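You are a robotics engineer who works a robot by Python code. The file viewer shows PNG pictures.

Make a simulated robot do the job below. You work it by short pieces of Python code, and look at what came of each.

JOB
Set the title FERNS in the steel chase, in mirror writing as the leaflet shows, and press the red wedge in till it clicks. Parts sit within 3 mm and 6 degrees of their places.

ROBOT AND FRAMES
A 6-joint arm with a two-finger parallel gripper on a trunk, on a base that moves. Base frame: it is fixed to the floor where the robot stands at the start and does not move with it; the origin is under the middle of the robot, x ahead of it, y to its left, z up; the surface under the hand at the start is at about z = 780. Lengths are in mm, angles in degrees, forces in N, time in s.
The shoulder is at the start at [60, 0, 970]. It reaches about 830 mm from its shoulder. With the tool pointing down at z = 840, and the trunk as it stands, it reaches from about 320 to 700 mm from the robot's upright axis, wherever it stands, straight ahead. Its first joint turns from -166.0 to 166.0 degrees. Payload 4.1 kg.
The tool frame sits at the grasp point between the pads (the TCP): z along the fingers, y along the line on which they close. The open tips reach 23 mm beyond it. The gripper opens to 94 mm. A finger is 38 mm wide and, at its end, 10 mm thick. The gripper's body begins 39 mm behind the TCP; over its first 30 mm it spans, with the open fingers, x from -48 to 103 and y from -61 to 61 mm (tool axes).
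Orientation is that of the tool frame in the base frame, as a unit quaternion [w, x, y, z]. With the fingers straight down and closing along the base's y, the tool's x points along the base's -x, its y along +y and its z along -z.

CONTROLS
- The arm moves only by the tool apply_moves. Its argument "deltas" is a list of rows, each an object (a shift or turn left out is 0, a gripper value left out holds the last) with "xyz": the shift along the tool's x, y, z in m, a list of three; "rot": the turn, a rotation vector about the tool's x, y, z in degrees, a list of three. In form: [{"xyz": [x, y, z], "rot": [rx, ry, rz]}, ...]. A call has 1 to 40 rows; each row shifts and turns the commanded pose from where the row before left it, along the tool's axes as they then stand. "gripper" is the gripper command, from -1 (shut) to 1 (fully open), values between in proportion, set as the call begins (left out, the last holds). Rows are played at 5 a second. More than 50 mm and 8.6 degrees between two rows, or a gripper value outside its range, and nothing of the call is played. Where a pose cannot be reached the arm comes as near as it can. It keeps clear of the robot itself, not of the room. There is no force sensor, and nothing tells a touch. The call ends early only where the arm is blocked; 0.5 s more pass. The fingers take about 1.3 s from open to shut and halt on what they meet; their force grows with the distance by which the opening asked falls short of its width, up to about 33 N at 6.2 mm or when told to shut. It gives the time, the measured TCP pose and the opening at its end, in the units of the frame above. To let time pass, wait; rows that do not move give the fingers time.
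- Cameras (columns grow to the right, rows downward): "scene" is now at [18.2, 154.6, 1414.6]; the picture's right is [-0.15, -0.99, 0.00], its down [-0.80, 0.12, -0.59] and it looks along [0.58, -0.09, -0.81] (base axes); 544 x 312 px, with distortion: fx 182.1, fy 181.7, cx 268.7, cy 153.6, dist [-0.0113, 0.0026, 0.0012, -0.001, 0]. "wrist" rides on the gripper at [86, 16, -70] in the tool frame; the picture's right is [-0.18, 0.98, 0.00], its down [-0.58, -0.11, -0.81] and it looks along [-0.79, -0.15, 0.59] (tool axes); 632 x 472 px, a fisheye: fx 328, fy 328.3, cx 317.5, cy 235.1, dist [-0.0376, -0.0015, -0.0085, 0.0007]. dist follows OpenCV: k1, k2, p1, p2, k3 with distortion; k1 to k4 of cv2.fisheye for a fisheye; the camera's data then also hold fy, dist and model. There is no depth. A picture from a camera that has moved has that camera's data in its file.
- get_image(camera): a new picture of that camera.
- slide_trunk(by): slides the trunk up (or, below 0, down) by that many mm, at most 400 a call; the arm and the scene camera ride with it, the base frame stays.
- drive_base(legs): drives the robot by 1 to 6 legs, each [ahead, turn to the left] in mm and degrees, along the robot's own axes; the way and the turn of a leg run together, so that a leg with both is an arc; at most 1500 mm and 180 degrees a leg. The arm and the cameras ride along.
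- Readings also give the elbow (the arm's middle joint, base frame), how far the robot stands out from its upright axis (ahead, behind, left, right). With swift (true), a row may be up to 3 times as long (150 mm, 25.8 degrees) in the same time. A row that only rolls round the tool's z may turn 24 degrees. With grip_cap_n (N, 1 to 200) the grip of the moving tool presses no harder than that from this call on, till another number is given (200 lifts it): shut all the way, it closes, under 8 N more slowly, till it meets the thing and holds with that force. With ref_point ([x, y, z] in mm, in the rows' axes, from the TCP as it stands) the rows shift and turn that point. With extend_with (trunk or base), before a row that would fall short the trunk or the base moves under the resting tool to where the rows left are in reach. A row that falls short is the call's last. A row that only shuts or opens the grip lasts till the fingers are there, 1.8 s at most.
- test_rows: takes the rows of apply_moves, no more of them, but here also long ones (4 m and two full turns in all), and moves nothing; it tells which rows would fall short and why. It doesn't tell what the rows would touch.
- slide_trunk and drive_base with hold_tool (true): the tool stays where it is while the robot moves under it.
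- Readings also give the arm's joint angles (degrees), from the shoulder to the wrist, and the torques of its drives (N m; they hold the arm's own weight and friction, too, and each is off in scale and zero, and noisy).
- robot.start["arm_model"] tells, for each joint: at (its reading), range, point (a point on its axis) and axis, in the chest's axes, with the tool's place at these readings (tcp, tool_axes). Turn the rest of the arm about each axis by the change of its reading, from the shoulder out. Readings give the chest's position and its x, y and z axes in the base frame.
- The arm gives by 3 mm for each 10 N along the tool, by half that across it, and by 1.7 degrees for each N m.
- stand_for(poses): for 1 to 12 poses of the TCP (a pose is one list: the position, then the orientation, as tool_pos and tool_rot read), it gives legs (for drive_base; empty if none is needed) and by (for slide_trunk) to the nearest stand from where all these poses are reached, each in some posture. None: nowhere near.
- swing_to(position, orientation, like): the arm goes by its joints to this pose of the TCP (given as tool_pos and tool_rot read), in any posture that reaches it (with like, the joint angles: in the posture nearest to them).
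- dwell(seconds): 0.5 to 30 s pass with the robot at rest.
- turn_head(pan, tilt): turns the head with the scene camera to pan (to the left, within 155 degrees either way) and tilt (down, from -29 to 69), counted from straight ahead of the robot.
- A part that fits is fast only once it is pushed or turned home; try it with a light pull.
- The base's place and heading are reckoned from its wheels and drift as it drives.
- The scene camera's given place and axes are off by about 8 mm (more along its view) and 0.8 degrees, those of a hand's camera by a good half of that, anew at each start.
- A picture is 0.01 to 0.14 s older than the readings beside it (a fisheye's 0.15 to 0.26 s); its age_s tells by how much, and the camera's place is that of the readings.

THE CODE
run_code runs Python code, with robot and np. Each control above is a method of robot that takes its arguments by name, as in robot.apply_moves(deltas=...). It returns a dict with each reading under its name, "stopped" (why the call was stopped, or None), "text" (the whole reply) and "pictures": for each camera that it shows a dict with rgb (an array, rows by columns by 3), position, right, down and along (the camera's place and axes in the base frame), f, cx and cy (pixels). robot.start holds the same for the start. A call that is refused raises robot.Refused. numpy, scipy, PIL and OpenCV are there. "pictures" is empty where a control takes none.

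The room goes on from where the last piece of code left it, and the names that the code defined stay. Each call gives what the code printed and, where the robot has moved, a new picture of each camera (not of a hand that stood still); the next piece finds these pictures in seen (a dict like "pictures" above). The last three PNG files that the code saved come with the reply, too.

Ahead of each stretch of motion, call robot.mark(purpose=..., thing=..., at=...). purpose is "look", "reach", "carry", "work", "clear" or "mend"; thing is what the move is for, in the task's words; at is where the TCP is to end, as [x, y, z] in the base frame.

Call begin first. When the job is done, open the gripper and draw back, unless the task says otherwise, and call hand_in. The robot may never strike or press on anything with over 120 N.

Request:
begin()

```text
The code runs in /workdir/runs/start0.
clock: 0.0
tool_pos: [300.9, -221.8, 1096.5]
tool_rot: [0.0, 0.0, 1.0, 0.0]
opening: 93.9
joint angles: [42.6, -8.5, 0.0, 106.5, 0.0, 82.0, -42.6]
joint torques: [-0.02, -6.95, -0.11, -8.3, 0.0, -0.04, -0.04]
elbow: [51.2, 6.0, 1285.0]
trunk travel left (down, up): [-400.0, 190.0]
robot x, y, heading: [-4.6, 0.1, 0.1]
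stands out: [354.0, 260.0, 276.0, 283.0]
chest position: [-1.0, 0.4, 970.7]
chest axes: [[1.0, 0.0, 0.0], [0.0, 1.0, 0.0], [0.0, 0.0, 1.0]]
head pan, tilt: [-8.5, 54.1]
at 0 s; pictures: scene, wrist
```

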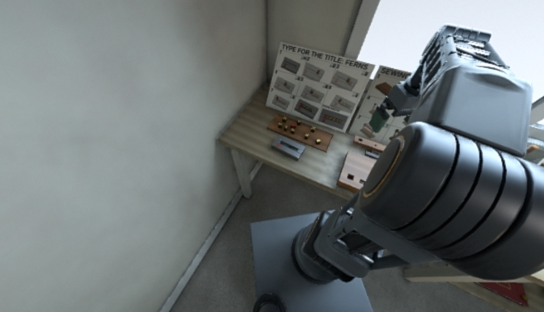

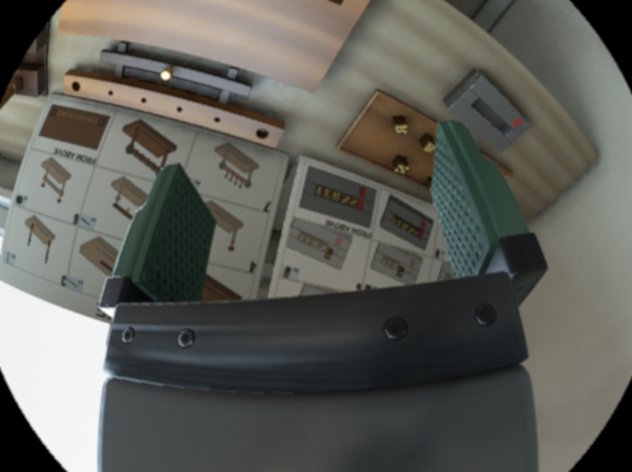

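```python
import numpy as np, cv2
from PIL import Image
print(robot.start.keys())
for k,v in robot.start.items():
    if k not in('pictures','text'): print(k,v)
for c,p in robot.start['pictures'].items():
    print(c,{k:v for k,v in p.items() if k!='rgb'})
def save(rgb,name,box=None,s=4):
    im=Image.fromarray(rgb)
    if box: im=im.crop(box)
    im=im.resize((int(im.width*s),int(im.height*s)),Image.BICUBIC); im.save(name)
P=robot.start['pictures']
save(P['scene']['rgb'],'s0.png',(230,30,420,200),6)
save(P['wrist']['rgb'],'w0.png',(270,40,600,310),4)
```

```text
dict_keys(['stopped', 'text', 'clock', 'tool_pos', 'tool_rot', 'opening', 'joint angles', 'joint torques', 'elbow', 'trunk travel left (down, up)', 'robot x, y, heading', 'stands out', 'chest position', 'chest axes', 'head pan, tilt', 'pictures', 'arm_model'])
stopped None
clock 0.0
tool_pos [300.9, -221.8, 1096.5]
tool_rot [0.0, 0.0, 1.0, 0.0]
opening 93.9
joint angles [42.6, -8.5, 0.0, 106.5, 0.0, 82.0, -42.6]
joint torques [-0.02, -6.95, -0.11, -8.3, 0.0, -0.04, -0.04]
elbow [51.2, 6.0, 1285.0]
trunk travel left (down, up) [-400.0, 190.0]
robot x, y, heading [-4.6, 0.1, 0.1]
stands out [354.0, 260.0, 276.0, 283.0]
chest position [-1.0, 0.4, 970.7]
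chest axes [[1.0, 0.0, 0.0], [0.0, 1.0, 0.0], [0.0, 0.0, 1.0]]
head pan, tilt [-8.5, 54.1]
arm_model {'at': [42.59, -8.52, 0.0, 106.53, 0.01, 81.98, -42.6], 'range': [[-164.0, 164.0], [-84.0, 118.0], [0.0, 0.0], [2.0, 147.0], [-164.0, 164.0], [-115.0, 115.0], [-172.0, 172.0]], 'point': [[60.0, 0.0, -160.8], [60.0, 0.0, 0.1], [49.8, 9.4, 92.7], [52.4, 7.0, 314.2], [134.7, -68.7, 335.0], [301.6, -222.2, 303.0], [301.7, -222.2, 233.0]], 'axis': [[0.0, 0.0, -1.0], [0.6768, 0.7362, 0.0], [0.0, 0.0, 0.0], [0.6768, 0.7362, 0.0], [0.729, -0.6702, -0.1395], [0.6768, 0.7361, 0.0001], [0.0001, 0.0001, -1.0]], 'slides': [False, False, False, False, False, False, False], 'tcp': [301.7, -222.2, 126.0], 'tool_axes': [[-1.0, -0.0001, -0.0001], [-0.0001, 1.0, 0.0001], [0.0001, 0.0001, -1.0]]}
scene {'position': array([  18.2,  154.6, 1414.6]), 'right': array([-0.1484, -0.9889,  0.    ]), 'down': array([-0.8014,  0.1203, -0.5859]), 'along': array([ 0.5794, -0.087 , -0.8104]), 'f': 182.1, 'cx': 268.7, 'cy': 153.6, 'fy': 181.7, 'dist': array([-0.0113,  0.0026,  0.0012, -0.001 ,  0.    ]), 'model': 'radial', 'age_s': 0.047}
wrist {'position': array([ 215.7, -205.6, 1165.4]), 'right': array([ 0.1848,  0.9828, -0.0012]), 'down': array([ 0.5825, -0.1086,  0.8056]), 'along': array([ 0.7916, -0.1495, -0.5925]), 'f': 328.0, 'cx': 317.5, 'cy': 235.1, 'fy': 328.3, 'dist': array([-0.0376, -0.0015, -0.0085,  0.0007]), 'model': 'fisheye', 'age_s': 0.229}
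at 0 s; pictures: s0.png, w0.png
```

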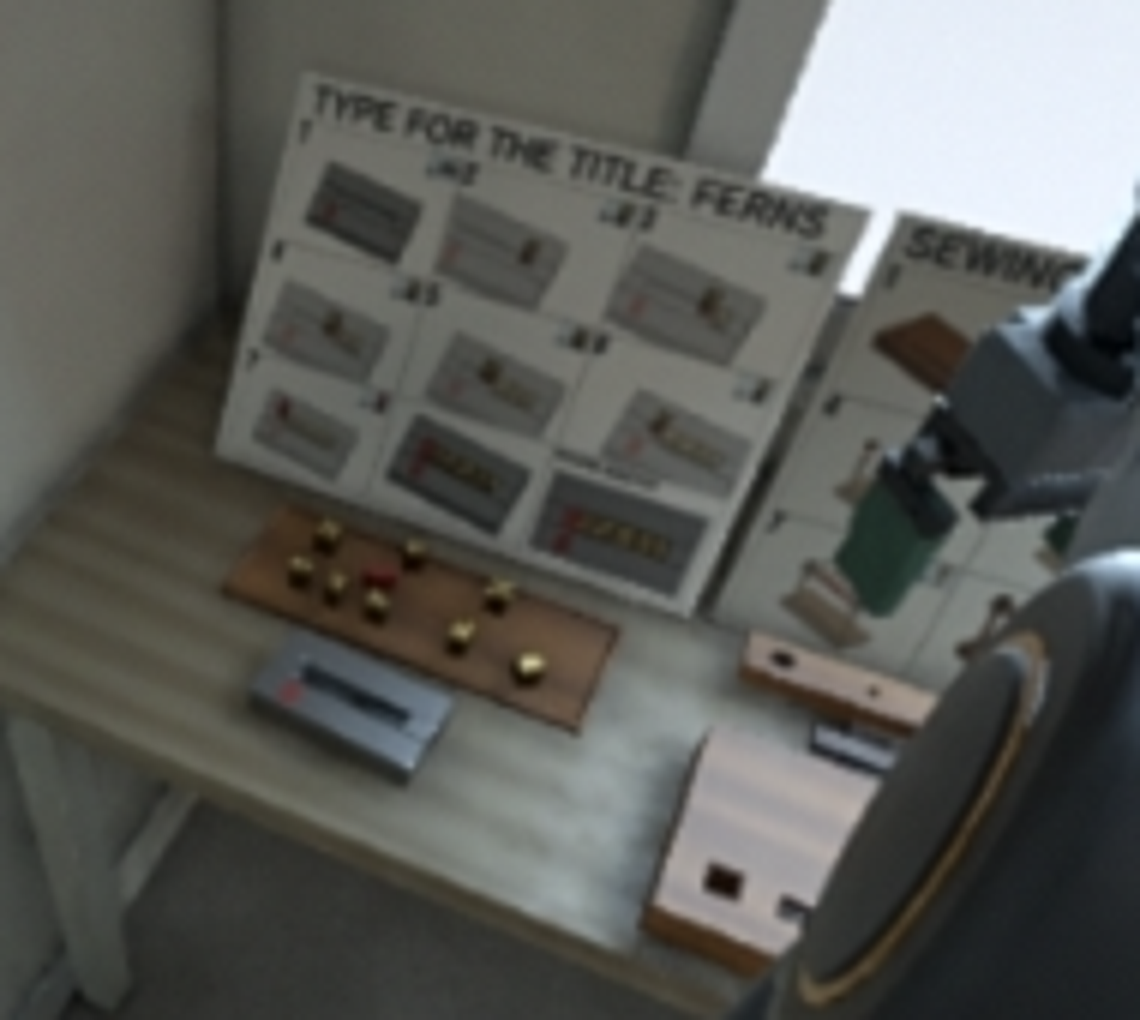

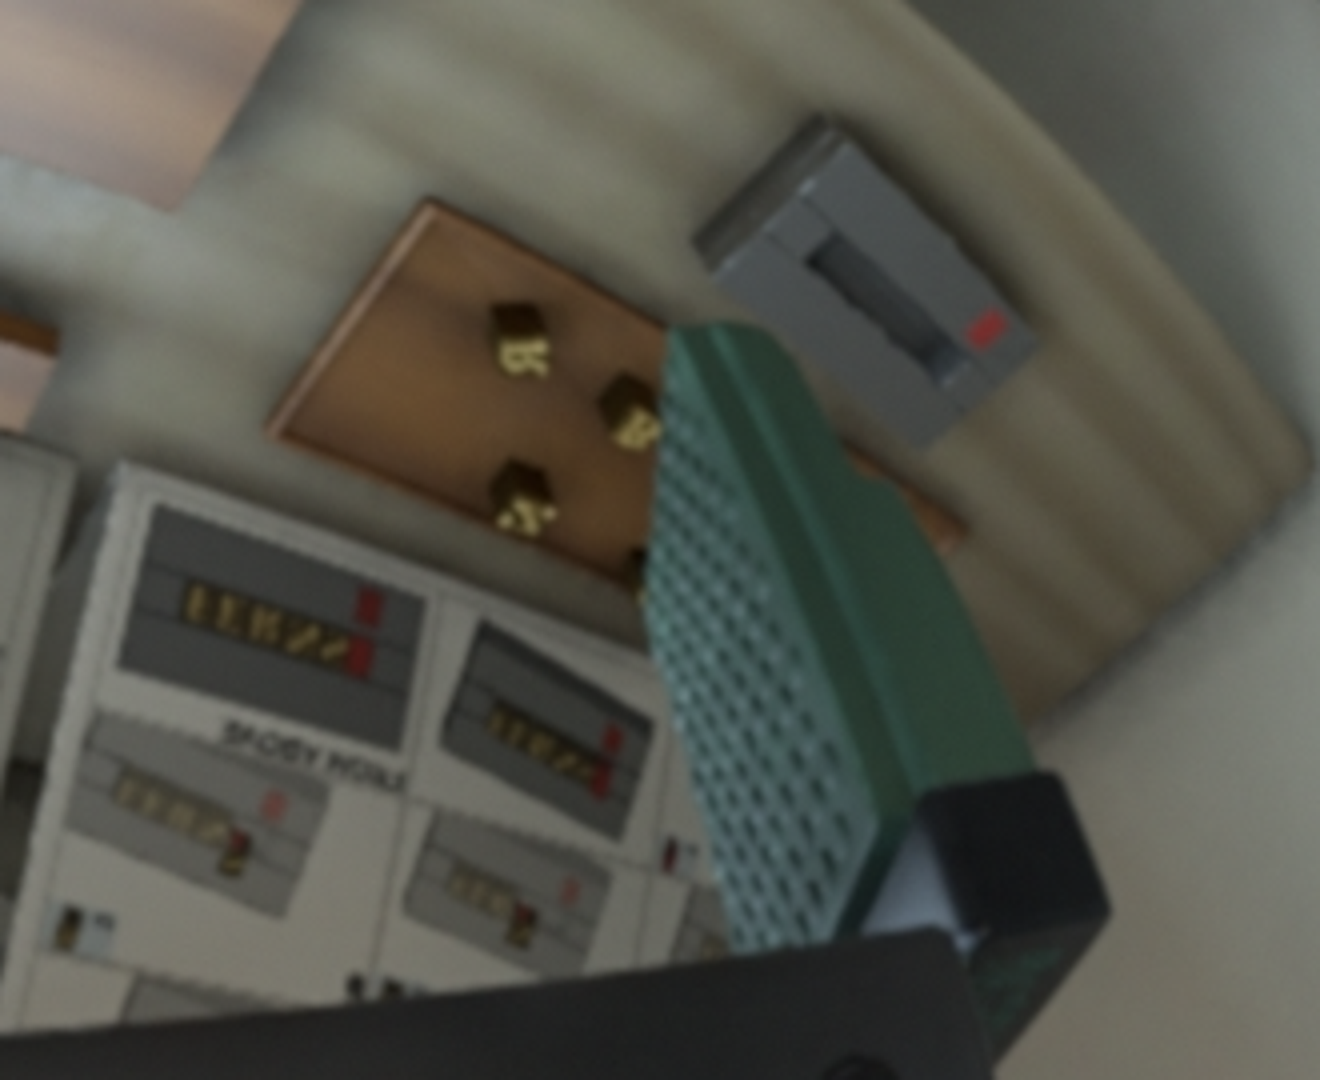

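```python
from scipy.spatial.transform import Rotation as Rot
def Kd(p):
    return np.array([[p['f'],0,p['cx']],[0,p['fy'],p['cy']],[0,0,1.]]), np.array(p['dist'],float)
def Rc(p):
    M=np.array([p['right'],p['down'],p['along']],float)
    u,s,vt=np.linalg.svd(M); return u@vt
def proj(p,X):
    X=np.asarray(X,float); sh=X.shape[:-1]; X=X.reshape(-1,3)
    c=(X-p['position'])@Rc(p).T
    d=p['dist']
    if p['model']=='fisheye':
        r=np.hypot(c[:,0],c[:,1]); th=np.arctan2(r,c[:,2])
        td=th*(1+d[0]*th**2+d[1]*th**4+d[2]*th**6+d[3]*th**8)
        k=td/np.maximum(r,1e-9); x=c[:,0]*k; y=c[:,1]*k
    else:
        a=c[:,0]/c[:,2]; b=c[:,1]/c[:,2]; r2=a*a+b*b
        k=1+d[0]*r2+d[1]*r2**2+d[4]*r2**3
        x=a*k+2*d[2]*a*b+d[3]*(r2+2*a*a); y=b*k+d[2]*(r2+2*b*b)+2*d[3]*a*b
    return np.stack([p['f']*x+p['cx'],p['fy']*y+p['cy']],-1).reshape(sh+(2,))
def ray(p,uv):
    K,d=Kd(p); uv=np.asarray(uv,float).reshape(-1,1,2)
    if p['model']=='fisheye':
        x=(uv[:,0,0]-p['cx'])/p['f']; y=(uv[:,0,1]-p['cy'])/p['fy']; td=np.hypot(x,y); th=td.copy()
        for i in range(30): th=td/(1+d[0]*th**2+d[1]*th**4+d[2]*th**6+d[3]*th**8)
        v=np.stack([np.sin(th)*x/np.maximum(td,1e-9),np.sin(th)*y/np.maximum(td,1e-9),np.cos(th)],1)
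    else:
        n=cv2.undistortPoints(uv,K,d).reshape(-1,2); v=np.c_[n,np.ones(len(n))]
    v=v@Rc(p); return v/np.linalg.norm(v,axis=1,keepdims=True)
def onz(p,uv,z):
    v=ray(p,uv); return p['position']+v*((z-p['position'][2])/v[:,2])[:,None]
def tri(obs):
    A=np.zeros((3,3));b=np.zeros(3)
    for p,uv in obs:
        v=ray(p,uv)[0]; M=np.eye(3)-np.outer(v,v); A+=M; b+=M@p['position']
    X=np.linalg.solve(A,b)
    return X,[np.round(proj(p,X)-uv,1) for p,uv in obs]
def ortho(p,x0,x1,y0,y1,z,s=3,grid=20,name=None):
    # up = +x, left=+y
    xs=np.arange(x1,x0,-1/s); ys=np.arange(y1,y0,-1/s)
    X,Y=np.meshgrid(xs,ys,indexing='ij')
    uv=proj(p,np.stack([X,Y,np.full_like(X,z)],-1)).astype(np.float32)
    im=cv2.remap(p['rgb'],uv[...,0],uv[...,1],cv2.INTER_CUBIC)
    if grid:
        for x in np.arange(np.ceil(x0/grid)*grid,x1,grid):
            r=int((x1-x)*s); cv2.line(im,(0,r),(8,r),(0,255,255),1); cv2.putText(im,str(int(x)),(10,r+4),0,0.4,(0,255,255),1)
            for y in np.arange(np.ceil(y0/grid)*grid,y1,grid):
                cv2.circle(im,(int((y1-y)*s),r),1,(0,255,255),-1)
        for y in np.arange(np.ceil(y0/grid)*grid,y1,grid):
            c=int((y1-y)*s); cv2.line(im,(c,0),(c,8),(0,255,255),1); cv2.putText(im,str(int(y)),(c-12,20),0,0.4,(0,255,255),1)
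    if name: Image.fromarray(im).save(name)
    return im
S0=P['scene'];W0=P['wrist']
ortho(S0,280,700,-250,250,780,2.5,name='o1.png');ortho(W0,280,700,-250,250,780,2.5,name='o2.png')
def s_(u,v): return np.array([230+(u+.5)/6-.5,30+(v+.5)/6-.5])
def w_(u,v): return np.array([270+(u+.5)/4-.5,40+(v+.5)/4-.5])
print('red mark',tri([(S0,s_(290,692)),(W0,w_(986,329))]))
print('type1',tri([(S0,s_(529,665)),(W0,w_(523,357))]))
print('type2',tri([(S0,s_(460,632)),(W0,w_(636,428))]))
print('type3',tri([(S0,s_(500,590)),(W0,w_(525,514))]))
print('tray c',tri([(S0,s_(580,730)),(W0,w_(430,200))]))
print('tray c',tri([(S0,s_(620,628)),(W0,w_(268,430))]))
print('leaf c',tri([(S0,s_(692,617)),(W0,w_(120,464))]))
```

```text
red mark (array([488.21281513,  43.11261615, 801.57064845]), [array([0.2, 1.5]), array([0.6, 4.2])])
type1 (array([ 497.39127197, -138.89220974,  790.69338411]), [array([0.2, 1.1]), array([0.7, 3.5])])
type2 (array([534.72293516, -95.93914772, 792.09973191]), [array([0.1, 1.2]), array([0.5, 3.7])])
type3 (array([ 575.18507699, -139.45952486,  789.93345371]), [array([0. , 1.1]), array([0.3, 3.3])])
tray c (array([ 440.86823773, -164.62194265,  775.59159885]), [array([0.6, 1.7]), array([1.8, 5.5])])
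tray c (array([ 543.5982949 , -235.65846605,  761.4610942 ]), [array([0.2, 1.6]), array([0.9, 4.6])])
leaf c (array([ 546.56573448, -296.26098177,  763.63072918]), [array([0.2, 1.2]), array([0.7, 3.7])])
at 0 s; pictures: o1.png, o2.png
```

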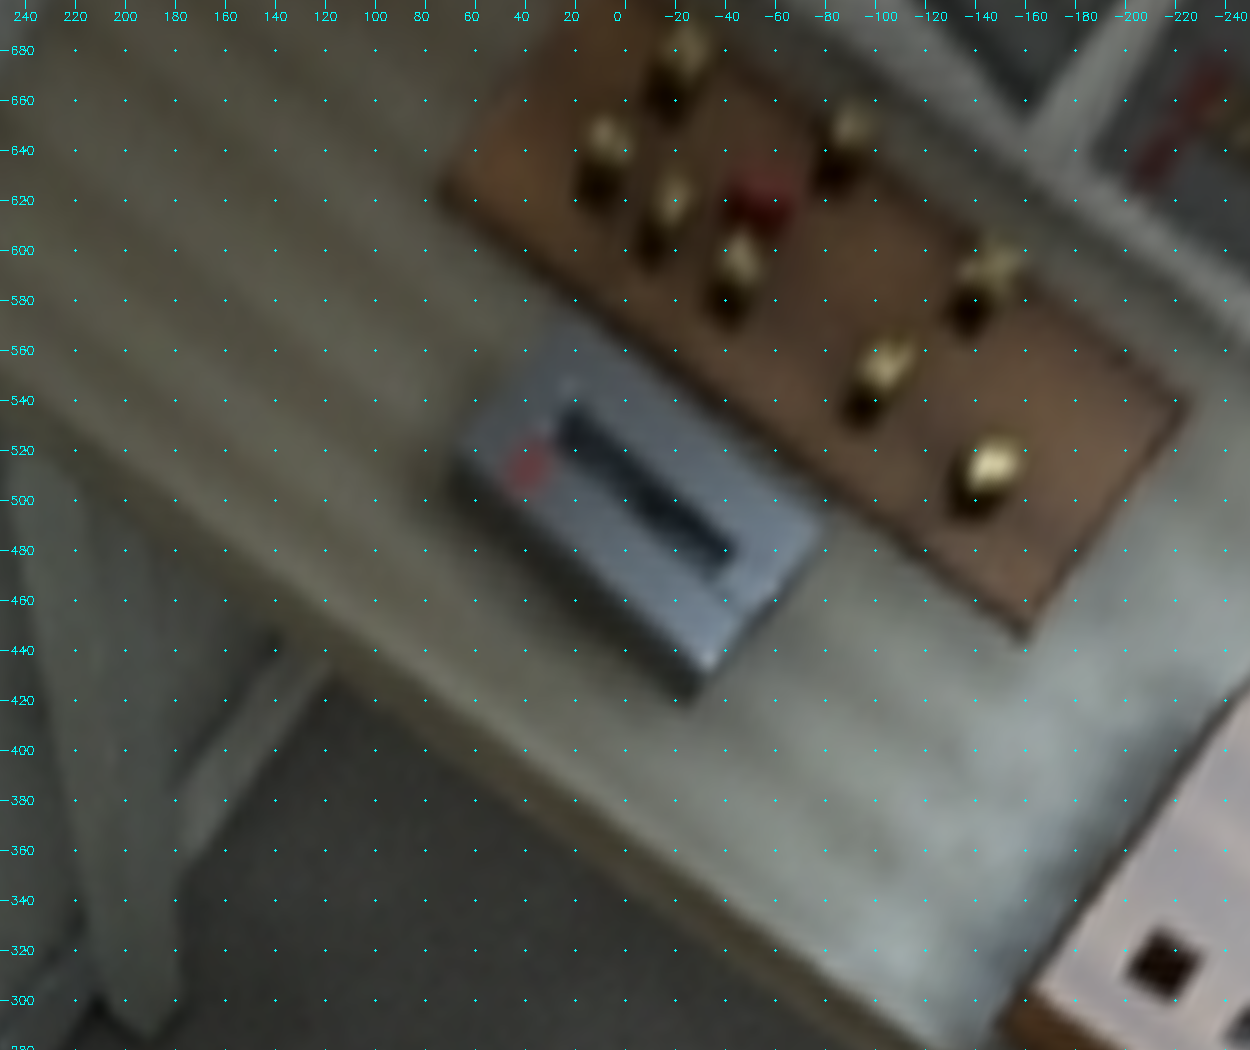

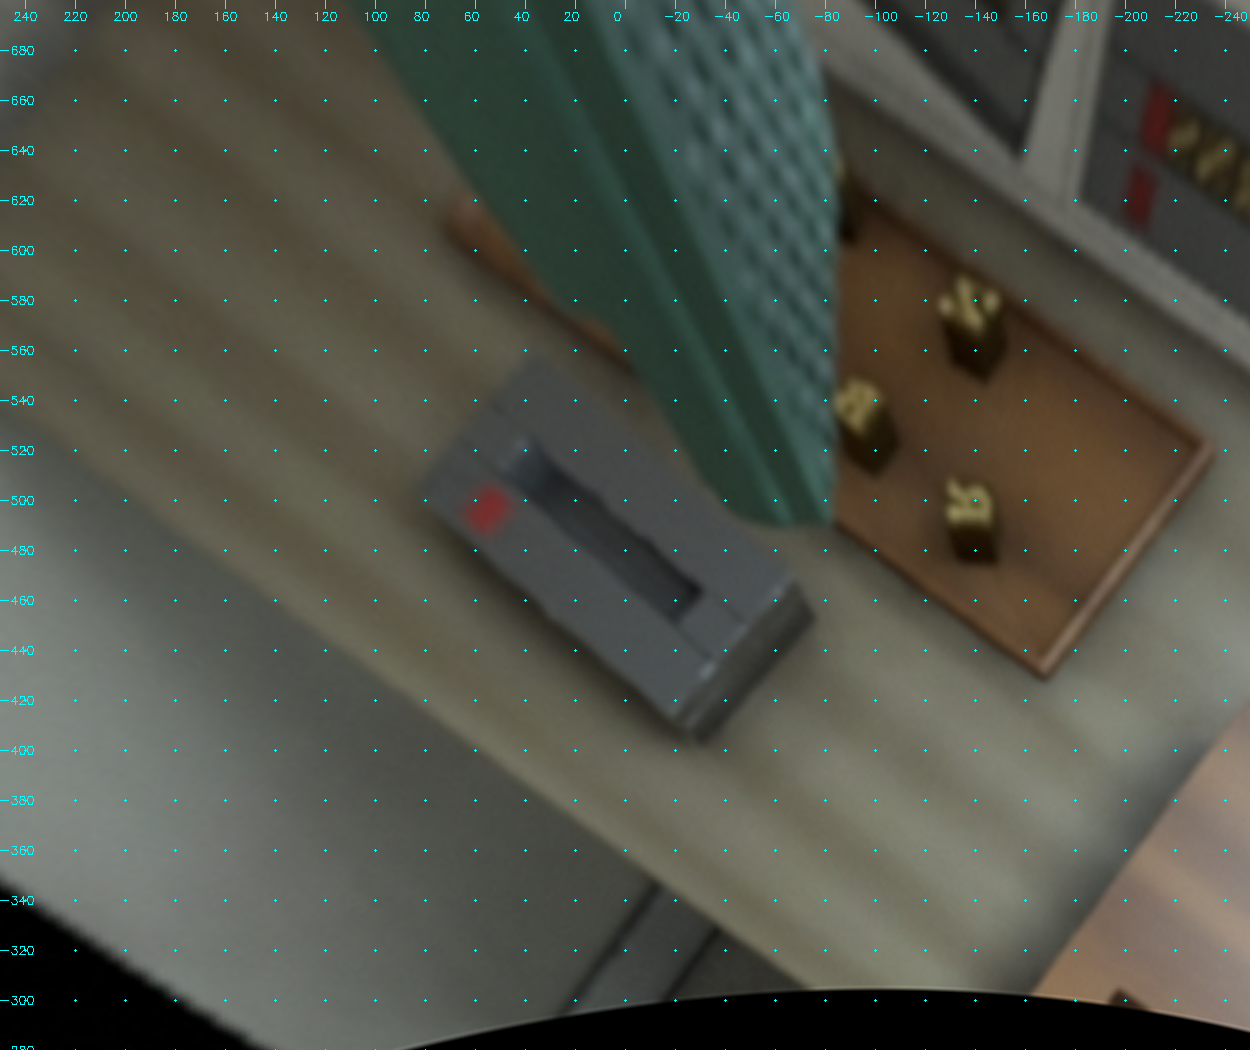

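```python
def q2R(q): return Rot.from_quat([q[1],q[2],q[3],q[0]])
def R2q(R):
    q=R.as_quat(); return [q[3],q[0],q[1],q[2]]
R0=q2R([0,0,1,0])
def yawR(psi,tilt=0): return Rot.from_euler('z',psi,degrees=True)*R0*Rot.from_euler('y',tilt,degrees=True)
def yawof(R):
    x=-R.apply([1,0,0]); return np.degrees(np.arctan2(x[1],x[0]))
cmd={'p':np.array(robot.start['tool_pos'],float),'R':q2R(robot.start['tool_rot'])}
last=robot.start
LOG=[]
def rows_from(poses,p=None,R=None):
    p=cmd['p'] if p is None else p; R=cmd['R'] if R is None else R
    rows=[]
    for p2,R2 in poses:
        rows.append({'xyz':(R.inv().apply(p2-p)/1000).tolist(),'rot':np.degrees((R.inv()*R2).as_rotvec()).tolist()})
        p,R=p2,R2
    return rows
def line(p2,R2=None,v=40,w=7.5,p1=None,R1=None,nmin=1):
    p1=cmd['p'] if p1 is None else p1; R1=cmd['R'] if R1 is None else R1
    R2=R1 if R2 is None else R2; p2=np.array(p2,float)
    rv=(R1.inv()*R2).as_rotvec()
    n=nmin
    while True:
        t=np.arange(n+1)/n; s=0.5*t+0.5*(0.5-0.5*np.cos(np.pi*t))
        m=np.diff(s).max()
        if m*np.linalg.norm(p2-p1)<=v and m*np.degrees(np.linalg.norm(rv))<=w: break
        n+=1
    return [(p1+(p2-p1)*a,R1*Rot.from_rotvec(rv*a)) for a in s[1:]]
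def play(poses,**kw):
    global last
    r=robot.apply_moves(deltas=rows_from(poses),**kw)
    cmd['p'],cmd['R']=poses[-1]
    last=r
    Rm=q2R(r['tool_rot'])
    print('t',r['clock'],'stopped',r['stopped'],'pos',r['tool_pos'],'err',np.round(np.array(r['tool_pos'])-cmd['p'],1),'yaw %.1f'%yawof(Rm),'rot err',np.round(np.degrees((Rm*cmd['R'].inv()).as_rotvec()),2),'open',r['opening'])
    return r
V={}
def snap(name,cam='wrist'):
    r=robot.get_image(camera=cam); p=dict(r['pictures'][cam])
    p['tp']=np.array(r['tool_pos'] if 'tool_pos' in r else last['tool_pos'],float); p['tR']=q2R(r['tool_rot'] if 'tool_rot' in r else last['tool_rot']); p['open']=r.get('opening')
    V[name]=p; return p
W0=dict(W0); W0['tp']=np.array(robot.start['tool_pos']); W0['tR']=q2R(robot.start['tool_rot']); V['w0']=W0
tgt=[450,-120,975]
ps=line(tgt,yawR(-22))
print(robot.test_rows(deltas=rows_from(ps))['text'])
robot.mark(purpose='look',thing='the leaflet and the type in the tray',at=tgt)
r=play(ps)
print(r['text'])
p=snap('w1')
save(np.ascontiguousarray(p['rgb'][::-1,::-1]),'a.png',(0,140,632,472),2.5)
```

```text
every row is in reach
t 1.9 stopped None pos [451.1, -120.0, 974.2] err [ 1.1  0.  -0.8] yaw -21.8 rot err [0.02 0.11 0.21] open 93.9
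clock: 1.9
tool_pos: [451.1, -120.0, 974.2]
tool_rot: [-0.001, 0.189, 0.982, 0.0]
opening: 93.9
joint angles: [17.1, 10.5, 0.0, 106.1, 0.2, 63.4, 4.6]
joint torques: [0.48, -11.77, -0.09, -7.58, 0.1, -0.1, -0.07]
elbow: [147.7, -26.0, 1271.1]
joints allow a turn about the tool's z of: [160.0, -170.0]
trunk travel left (down, up): [-400.0, 190.0]
robot x, y, heading: [-4.6, 0.1, 0.1]
stands out: [502.0, 260.0, 276.0, 268.0]
chest position: [-1.1, 0.4, 970.7]
chest axes: [[1.0, 0.0, 0.0001], [0.0, 1.0, 0.0], [-0.0001, 0.0, 1.0]]
head pan, tilt: [-8.5, 54.1]
at 2 s; pictures: scene, wrist, a.png
```

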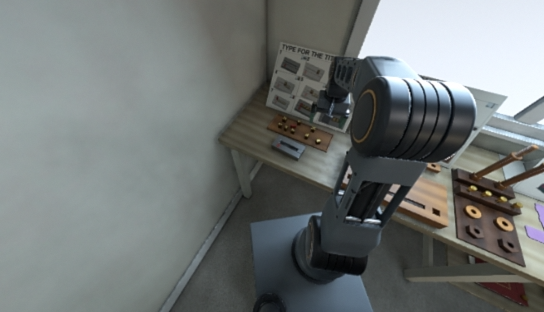

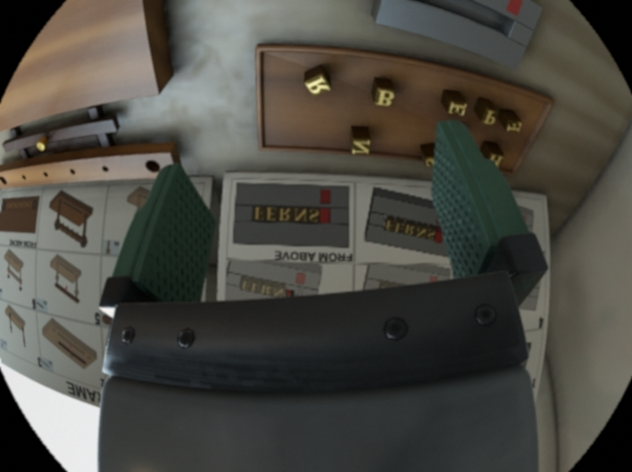

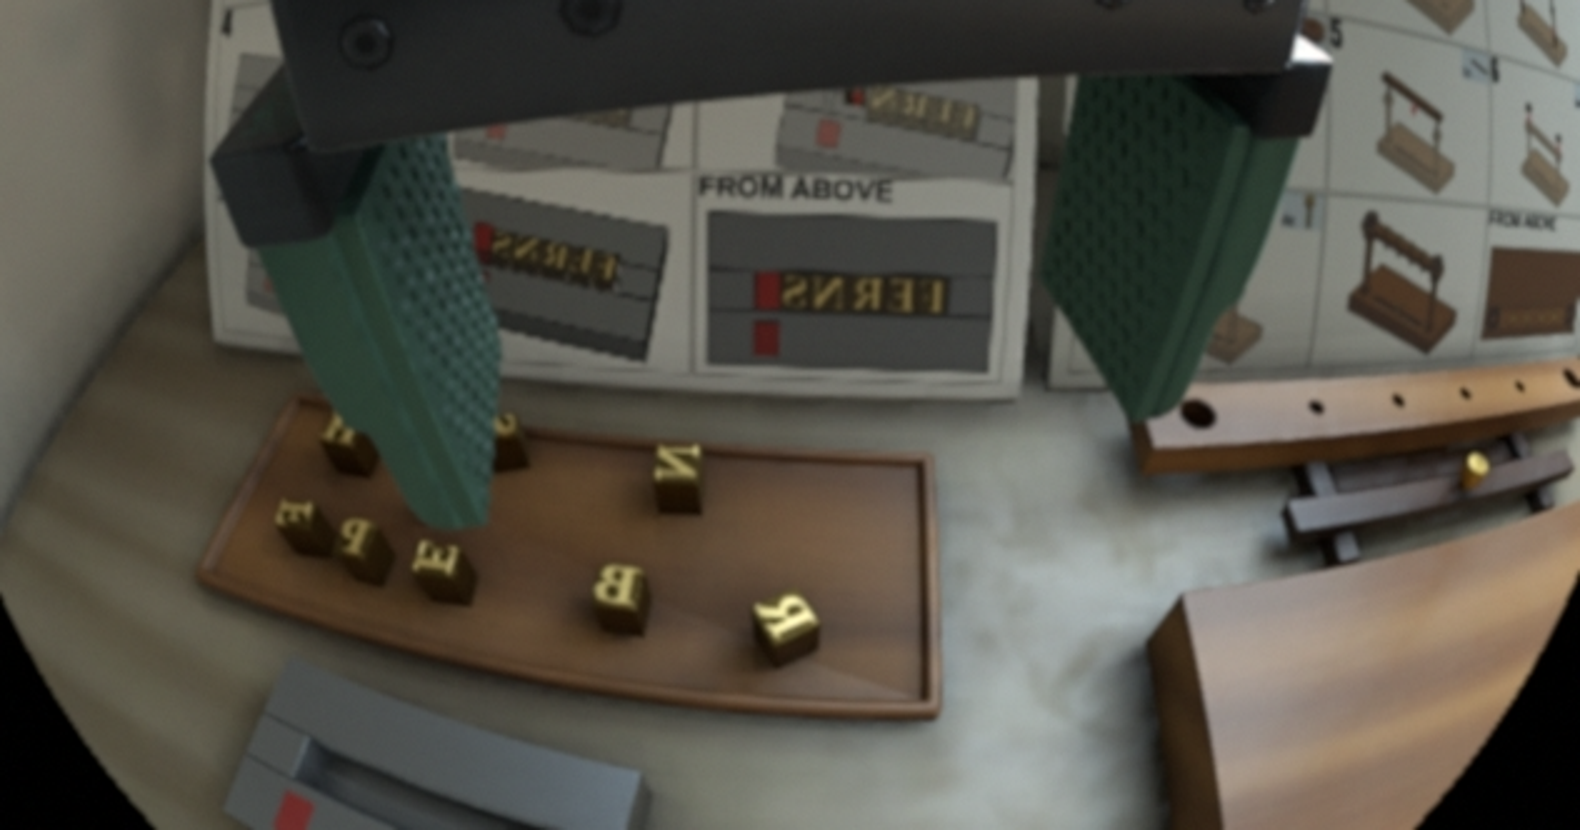

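```python
def snapn(name,n=6,cam='wrist'):
    acc=[]
    for i in range(n):
        p=snap(name,cam); acc.append(p['rgb'].astype(float))
    p['rgb']=np.clip(np.mean(acc,0)+.5,0,255).astype(np.uint8); p['sd']=np.std(acc,0).mean(); V[name]=p; return p
p=snapn('w1'); print(p['sd'],p['tp'],p['position'],p['open'])
save(np.ascontiguousarray(p['rgb'][::-1,::-1]),'a.png',(170,160,430,300),6)
ortho(p,430,700,-200,90,792,4.5,name='o1.png')
def a_(u,v): return np.array([631-((u+.5)/2.5-.5),471-(140+(v+.5)/2.5-.5)])
print('R',tri([(p,a_(785,617)),(W0,w_(523,357))]))
print('B',tri([(p,a_(618,585)),(W0,w_(636,428))]))
print('N',tri([(p,a_(677,461)),(W0,w_(525,514))]))
print('tray c',tri([(p,a_(940,716)),(W0,w_(430,200))]))
print('tray c',tri([(p,a_(934,455)),(W0,w_(268,430))]))
print('leaf c',tri([(p,a_(1020,398)),(W0,w_(120,464))]))
print('chase c',tri([(p,a_(641,771)),(W0,w_(718,279))]))
print('chase c',tri([(p,a_(293,660)),(W0,w_(922,448))]))
```

```text
2.485581631153618 [ 451.1 -120.   974.2] [ 377.9  -72.8 1043.3] None
R (array([ 484.85024649, -140.65928881,  797.95785766]), [array([-0. ,  0.9]), array([ 0.2, -0.5])])
B (array([524.58378964, -98.12931293, 795.61764197]), [array([ 0. , -0.2]), array([-0. ,  0.1])])
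N (array([ 562.14227969, -141.26556645,  797.1065608 ]), [array([-0.1, -0.7]), array([-0.1,  0.4])])
tray c (array([ 429.89161186, -166.59193475,  778.74725417]), [array([-0. ,  0.3]), array([ 0.1, -0.1])])
tray c (array([ 519.29558195, -234.55554194,  781.88419442]), [array([-0.1, -1.1]), array([-0.1,  0.7])])
leaf c (array([ 526.13021997, -291.98746089,  777.88399506]), [array([0.1, 0.9]), array([ 0.1, -0.6])])
chase c (array([456.74634511, -72.79375503, 801.2995715 ]), [array([ 0.2, -0.8]), array([-0.3,  0.4])])
chase c (array([546.54090211,  28.54881206, 792.45094668]), [array([ 0. , -0.1]), array([-0. ,  0.1])])
at 2 s; pictures: a.png, o1.png
```

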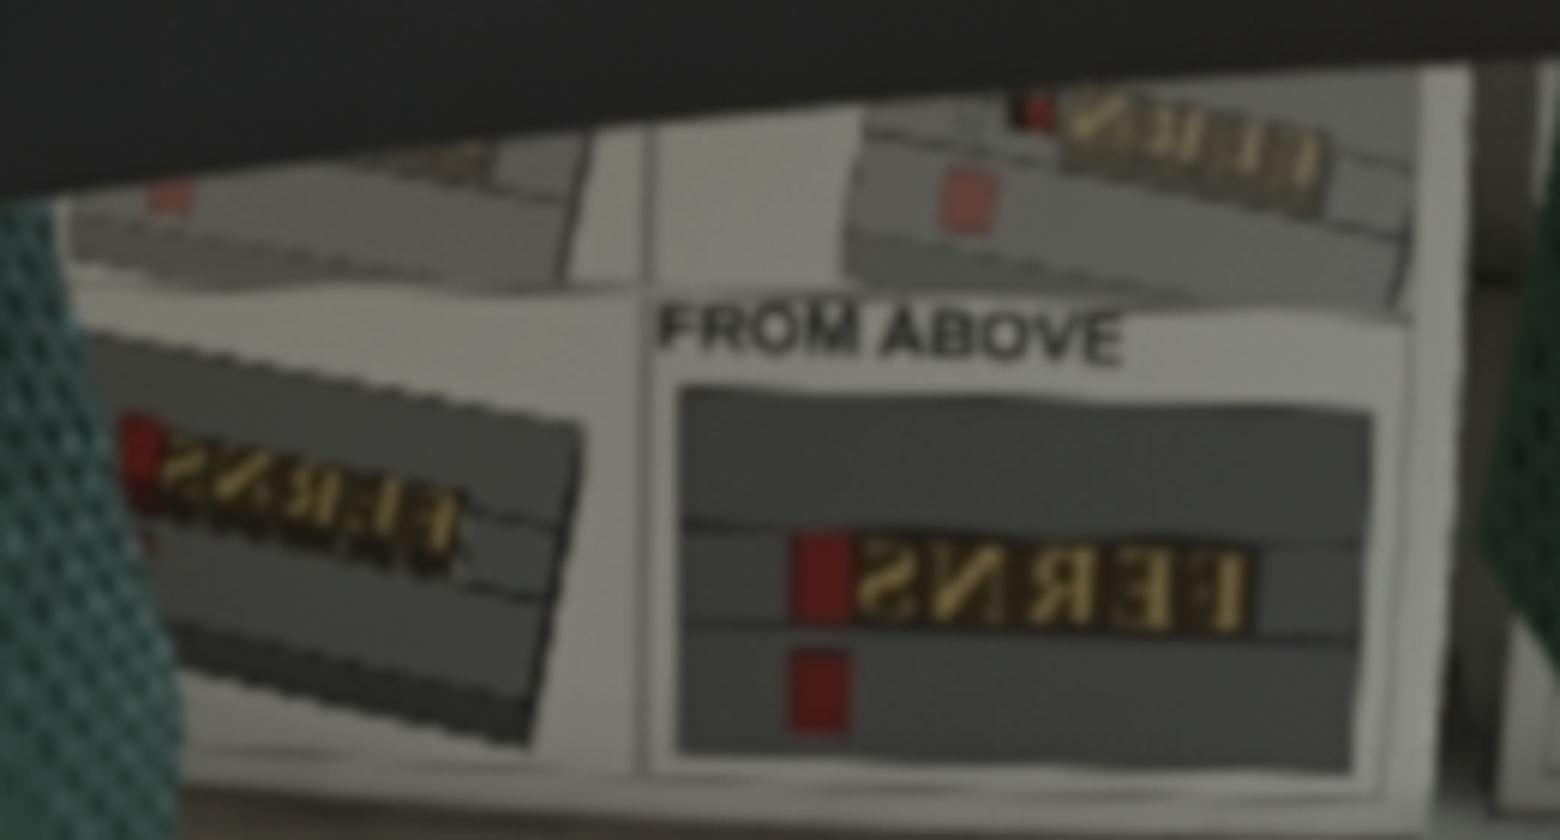

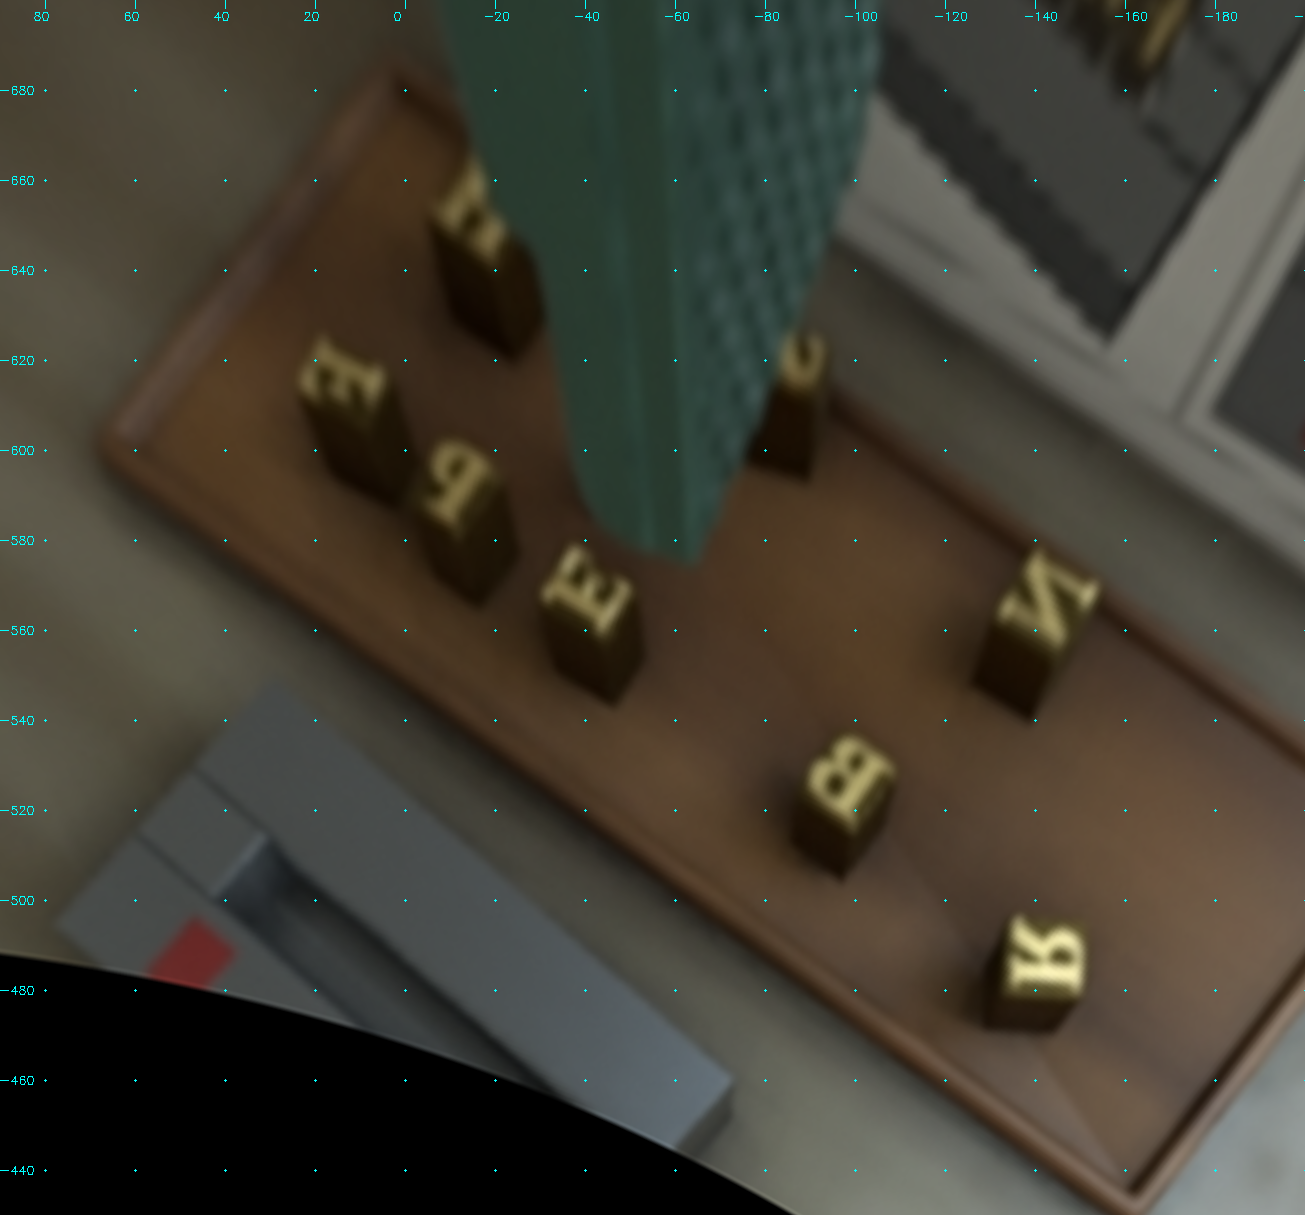

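```python
p=V['w1']
def t2b(p,X): return p['tp']+p['tR'].apply(X)
print('cam in tool',p['tR'].inv().apply(p['position']-p['tp']), np.round(p['tR'].inv().apply(Rc(p)),4))
print('cam in tool',W0['tR'].inv().apply(W0['position']-W0['tp']), np.round(W0['tR'].inv().apply(Rc(W0)),4))
def overlay(p,segs,box,s,name=None,gamma=1.0,flip=False):
    x0,y0,x1,y1=box
    im=cv2.resize(p['rgb'][y0:y1,x0:x1],None,fx=s,fy=s,interpolation=cv2.INTER_CUBIC)
    if gamma!=1: im=(255*(im/255.)**gamma).astype(np.uint8)
    for pts,col in segs:
        pts=np.array(pts,float)
        d=np.concatenate([np.linspace(a,b,8) for a,b in zip(pts[:-1],pts[1:])])
        uv=(proj(p,d)-[x0,y0]+.5)*s-.5
        cv2.polylines(im,[np.round(uv*16).astype(np.int32)],False,col,1,cv2.LINE_AA,4)
    if flip: im=np.ascontiguousarray(im[::-1,::-1])
    if name: Image.fromarray(im).save(name)
    return im
segs=[]
for sg in(1,-1):
    y=47*sg
    segs.append((t2b(p,[[19,y,-23],[19,y,23],[-19,y,23],[-19,y,-23],[19,y,-23]]),(255,0,0)))
    segs.append((t2b(p,[[19,y,23],[19,y+10*sg,23],[19,y+10*sg,-23]]),(255,255,0)))
overlay(p,segs,(90,100,560,330),3,'a.png',0.7)
# leaflet top corners
ts=ray(S0,s_(872,208))[0]; print(ts)
bl=onz(S0,s_(217,455),775)[0]; br=onz(S0,s_(692,617),775)[0]; print(bl,br)
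e=(bl-br)/np.linalg.norm(bl-br)
t=((br-S0['position'])@e)/(ts@e); print('top right',S0['position']+t*ts)
ts=ray(S0,s_(303,72))[0];t=((bl-S0['position'])@e)/(ts@e); print('top left',S0['position']+t*ts, e)
```

```text
cam in tool [ 85.62589121  16.63167674 -68.93826284] [[-0.1842  0.9829 -0.0015]
 [-0.581  -0.1101 -0.8064]
 [-0.7928 -0.1476  0.5913]]
cam in tool [ 85.2  16.2 -68.9] [[-0.1848  0.9828  0.0012]
 [-0.5825 -0.1086 -0.8056]
 [-0.7916 -0.1495  0.5925]]
[ 0.7050802  -0.57746464 -0.41157806]
[794.49426484  54.02908567 775.        ] [ 545.04400475 -290.77184863  775.        ]
top right [ 690.35568642 -395.89928067 1022.24103728]
top left [ 916.18202017  -34.00734113 1038.6025564 ] [0.58615032 0.81020232 0.        ]
at 2 s; pictures: a.png
```

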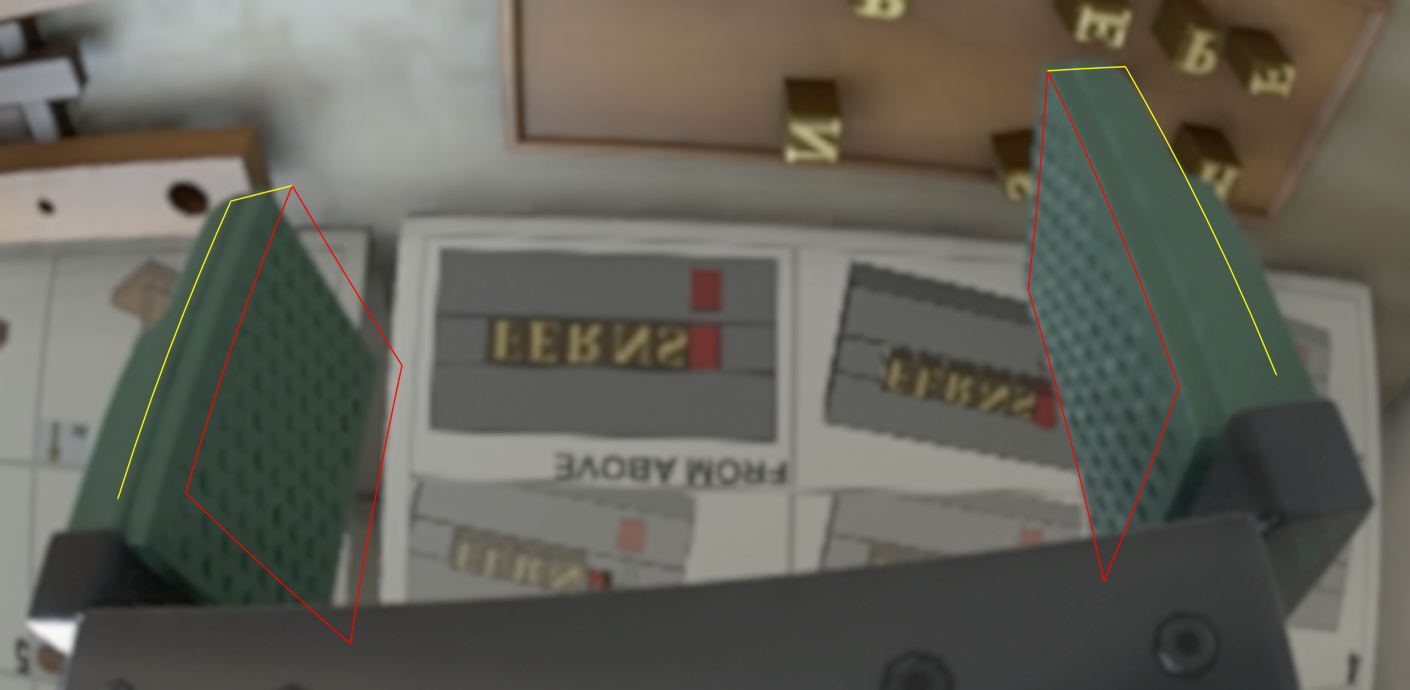

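```python
camT=p['tR'].inv().apply(p['position']-p['tp']); camR=p['tR'].inv().apply(Rc(p))
def virt(tp,tR):
    q=dict(V['w1']); q['position']=np.array(tp)+tR.apply(camT); M=tR.apply(camR); q['right'],q['down'],q['along']=M; q['tp']=np.array(tp,float);q['tR']=tR; return q
pts={'F':(615,14,797),'P':(592,-12,797),'E':(568,-40,797),'H':(652,-15,797),'S':(615,-85,797),'W':(603,-50,797),'N':(562,-141,797),'B':(525,-98,797),'c1':(510,35,800),'c2':(460,-30,800)}
ims=[]
for tp,ps in [((580,0,890),-20),((560,-10,880),-15),((590,5,870),-25),((560,-10,900),-10)]:
    q=virt(tp,yawR(ps)); im=V['w1']['rgb'].copy()//2
    for k,x in pts.items():
        uv=proj(q,x); cv2.circle(im,tuple(int(a) for a in uv),12,(255,255,0),1); cv2.putText(im,k,(int(uv[0])-5,int(uv[1])+5),0,.5,(255,255,0))
    ims.append(im[:330])
Image.fromarray(np.vstack([np.hstack(ims[:2]),np.hstack(ims[2:])])).save('a.png')
```

```text
at 2 s; pictures: a.png
```

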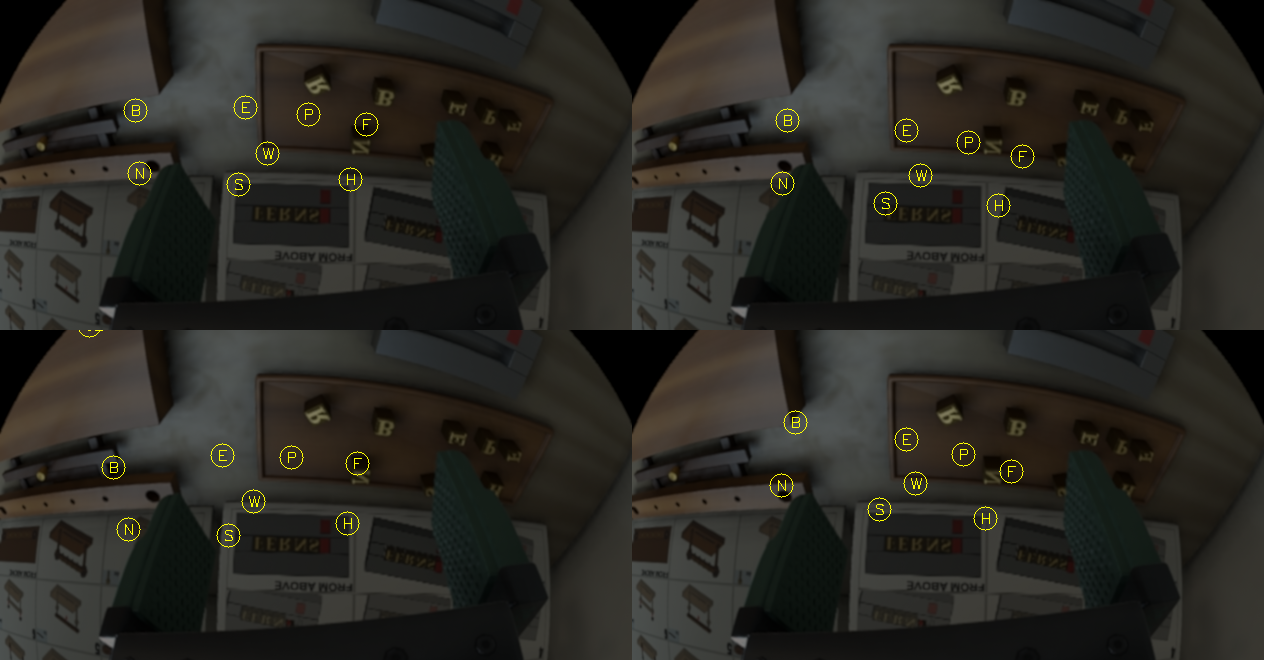

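```python
robot.mark(purpose='reach',thing='type F',at=[580,0,885])
r=play(line([478,-28,915],yawR(-15)))
p=snapn('w2'); p['open']=r['opening']
Image.fromarray(np.ascontiguousarray(p['rgb'][::-1,::-1])).resize((1264,944),Image.BICUBIC).save('a.png')
r=play(line([580,0,885],yawR(-15)))
p=snapn('w3'); p['open']=r['opening']
ortho(V['w2'],410,570,-90,90,800,7,grid=10,name='o1.png')
ortho(p,530,680,-160,50,797,7,grid=10,name='o2.png')
for k in V:
    p=V[k];print('cam in tool',p['tR'].inv().apply(p['position']-p['tp']), np.round(p['tR'].inv().apply(Rc(p)),4).ravel())
```

```text
t 3.2 stopped None pos [478.4, -28.4, 914.6] err [ 0.4 -0.4 -0.4] yaw -15.2 rot err [-0.23  0.03 -0.17] open 93.9
t 4.5 stopped None pos [579.7, -0.1, 883.9] err [-0.3 -0.1 -1.1] yaw -15.2 rot err [-0.23  0.03 -0.17] open 93.9
cam in tool [ 85.2  16.2 -68.9] [-0.1848  0.9828  0.0012 -0.5825 -0.1086 -0.8056 -0.7916 -0.1495  0.5925]
cam in tool [ 85.62589121  16.63167674 -68.93826284] [-0.1842  0.9829 -0.0015 -0.581  -0.1101 -0.8064 -0.7928 -0.1476  0.5913]
cam in tool [ 85.61108334  16.38851206 -69.11077399] [-0.1852  0.9827 -0.0014 -0.5815 -0.1107 -0.806  -0.7922 -0.1484  0.5919]
cam in tool [ 85.40939341  16.02506721 -70.00923323] [-1.840e-01  9.829e-01 -8.000e-04 -5.835e-01 -1.099e-01 -8.047e-01
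 -7.910e-01 -1.476e-01  5.937e-01]
at 4 s; pictures: scene, wrist, a.png, o1.png, o2.png
```

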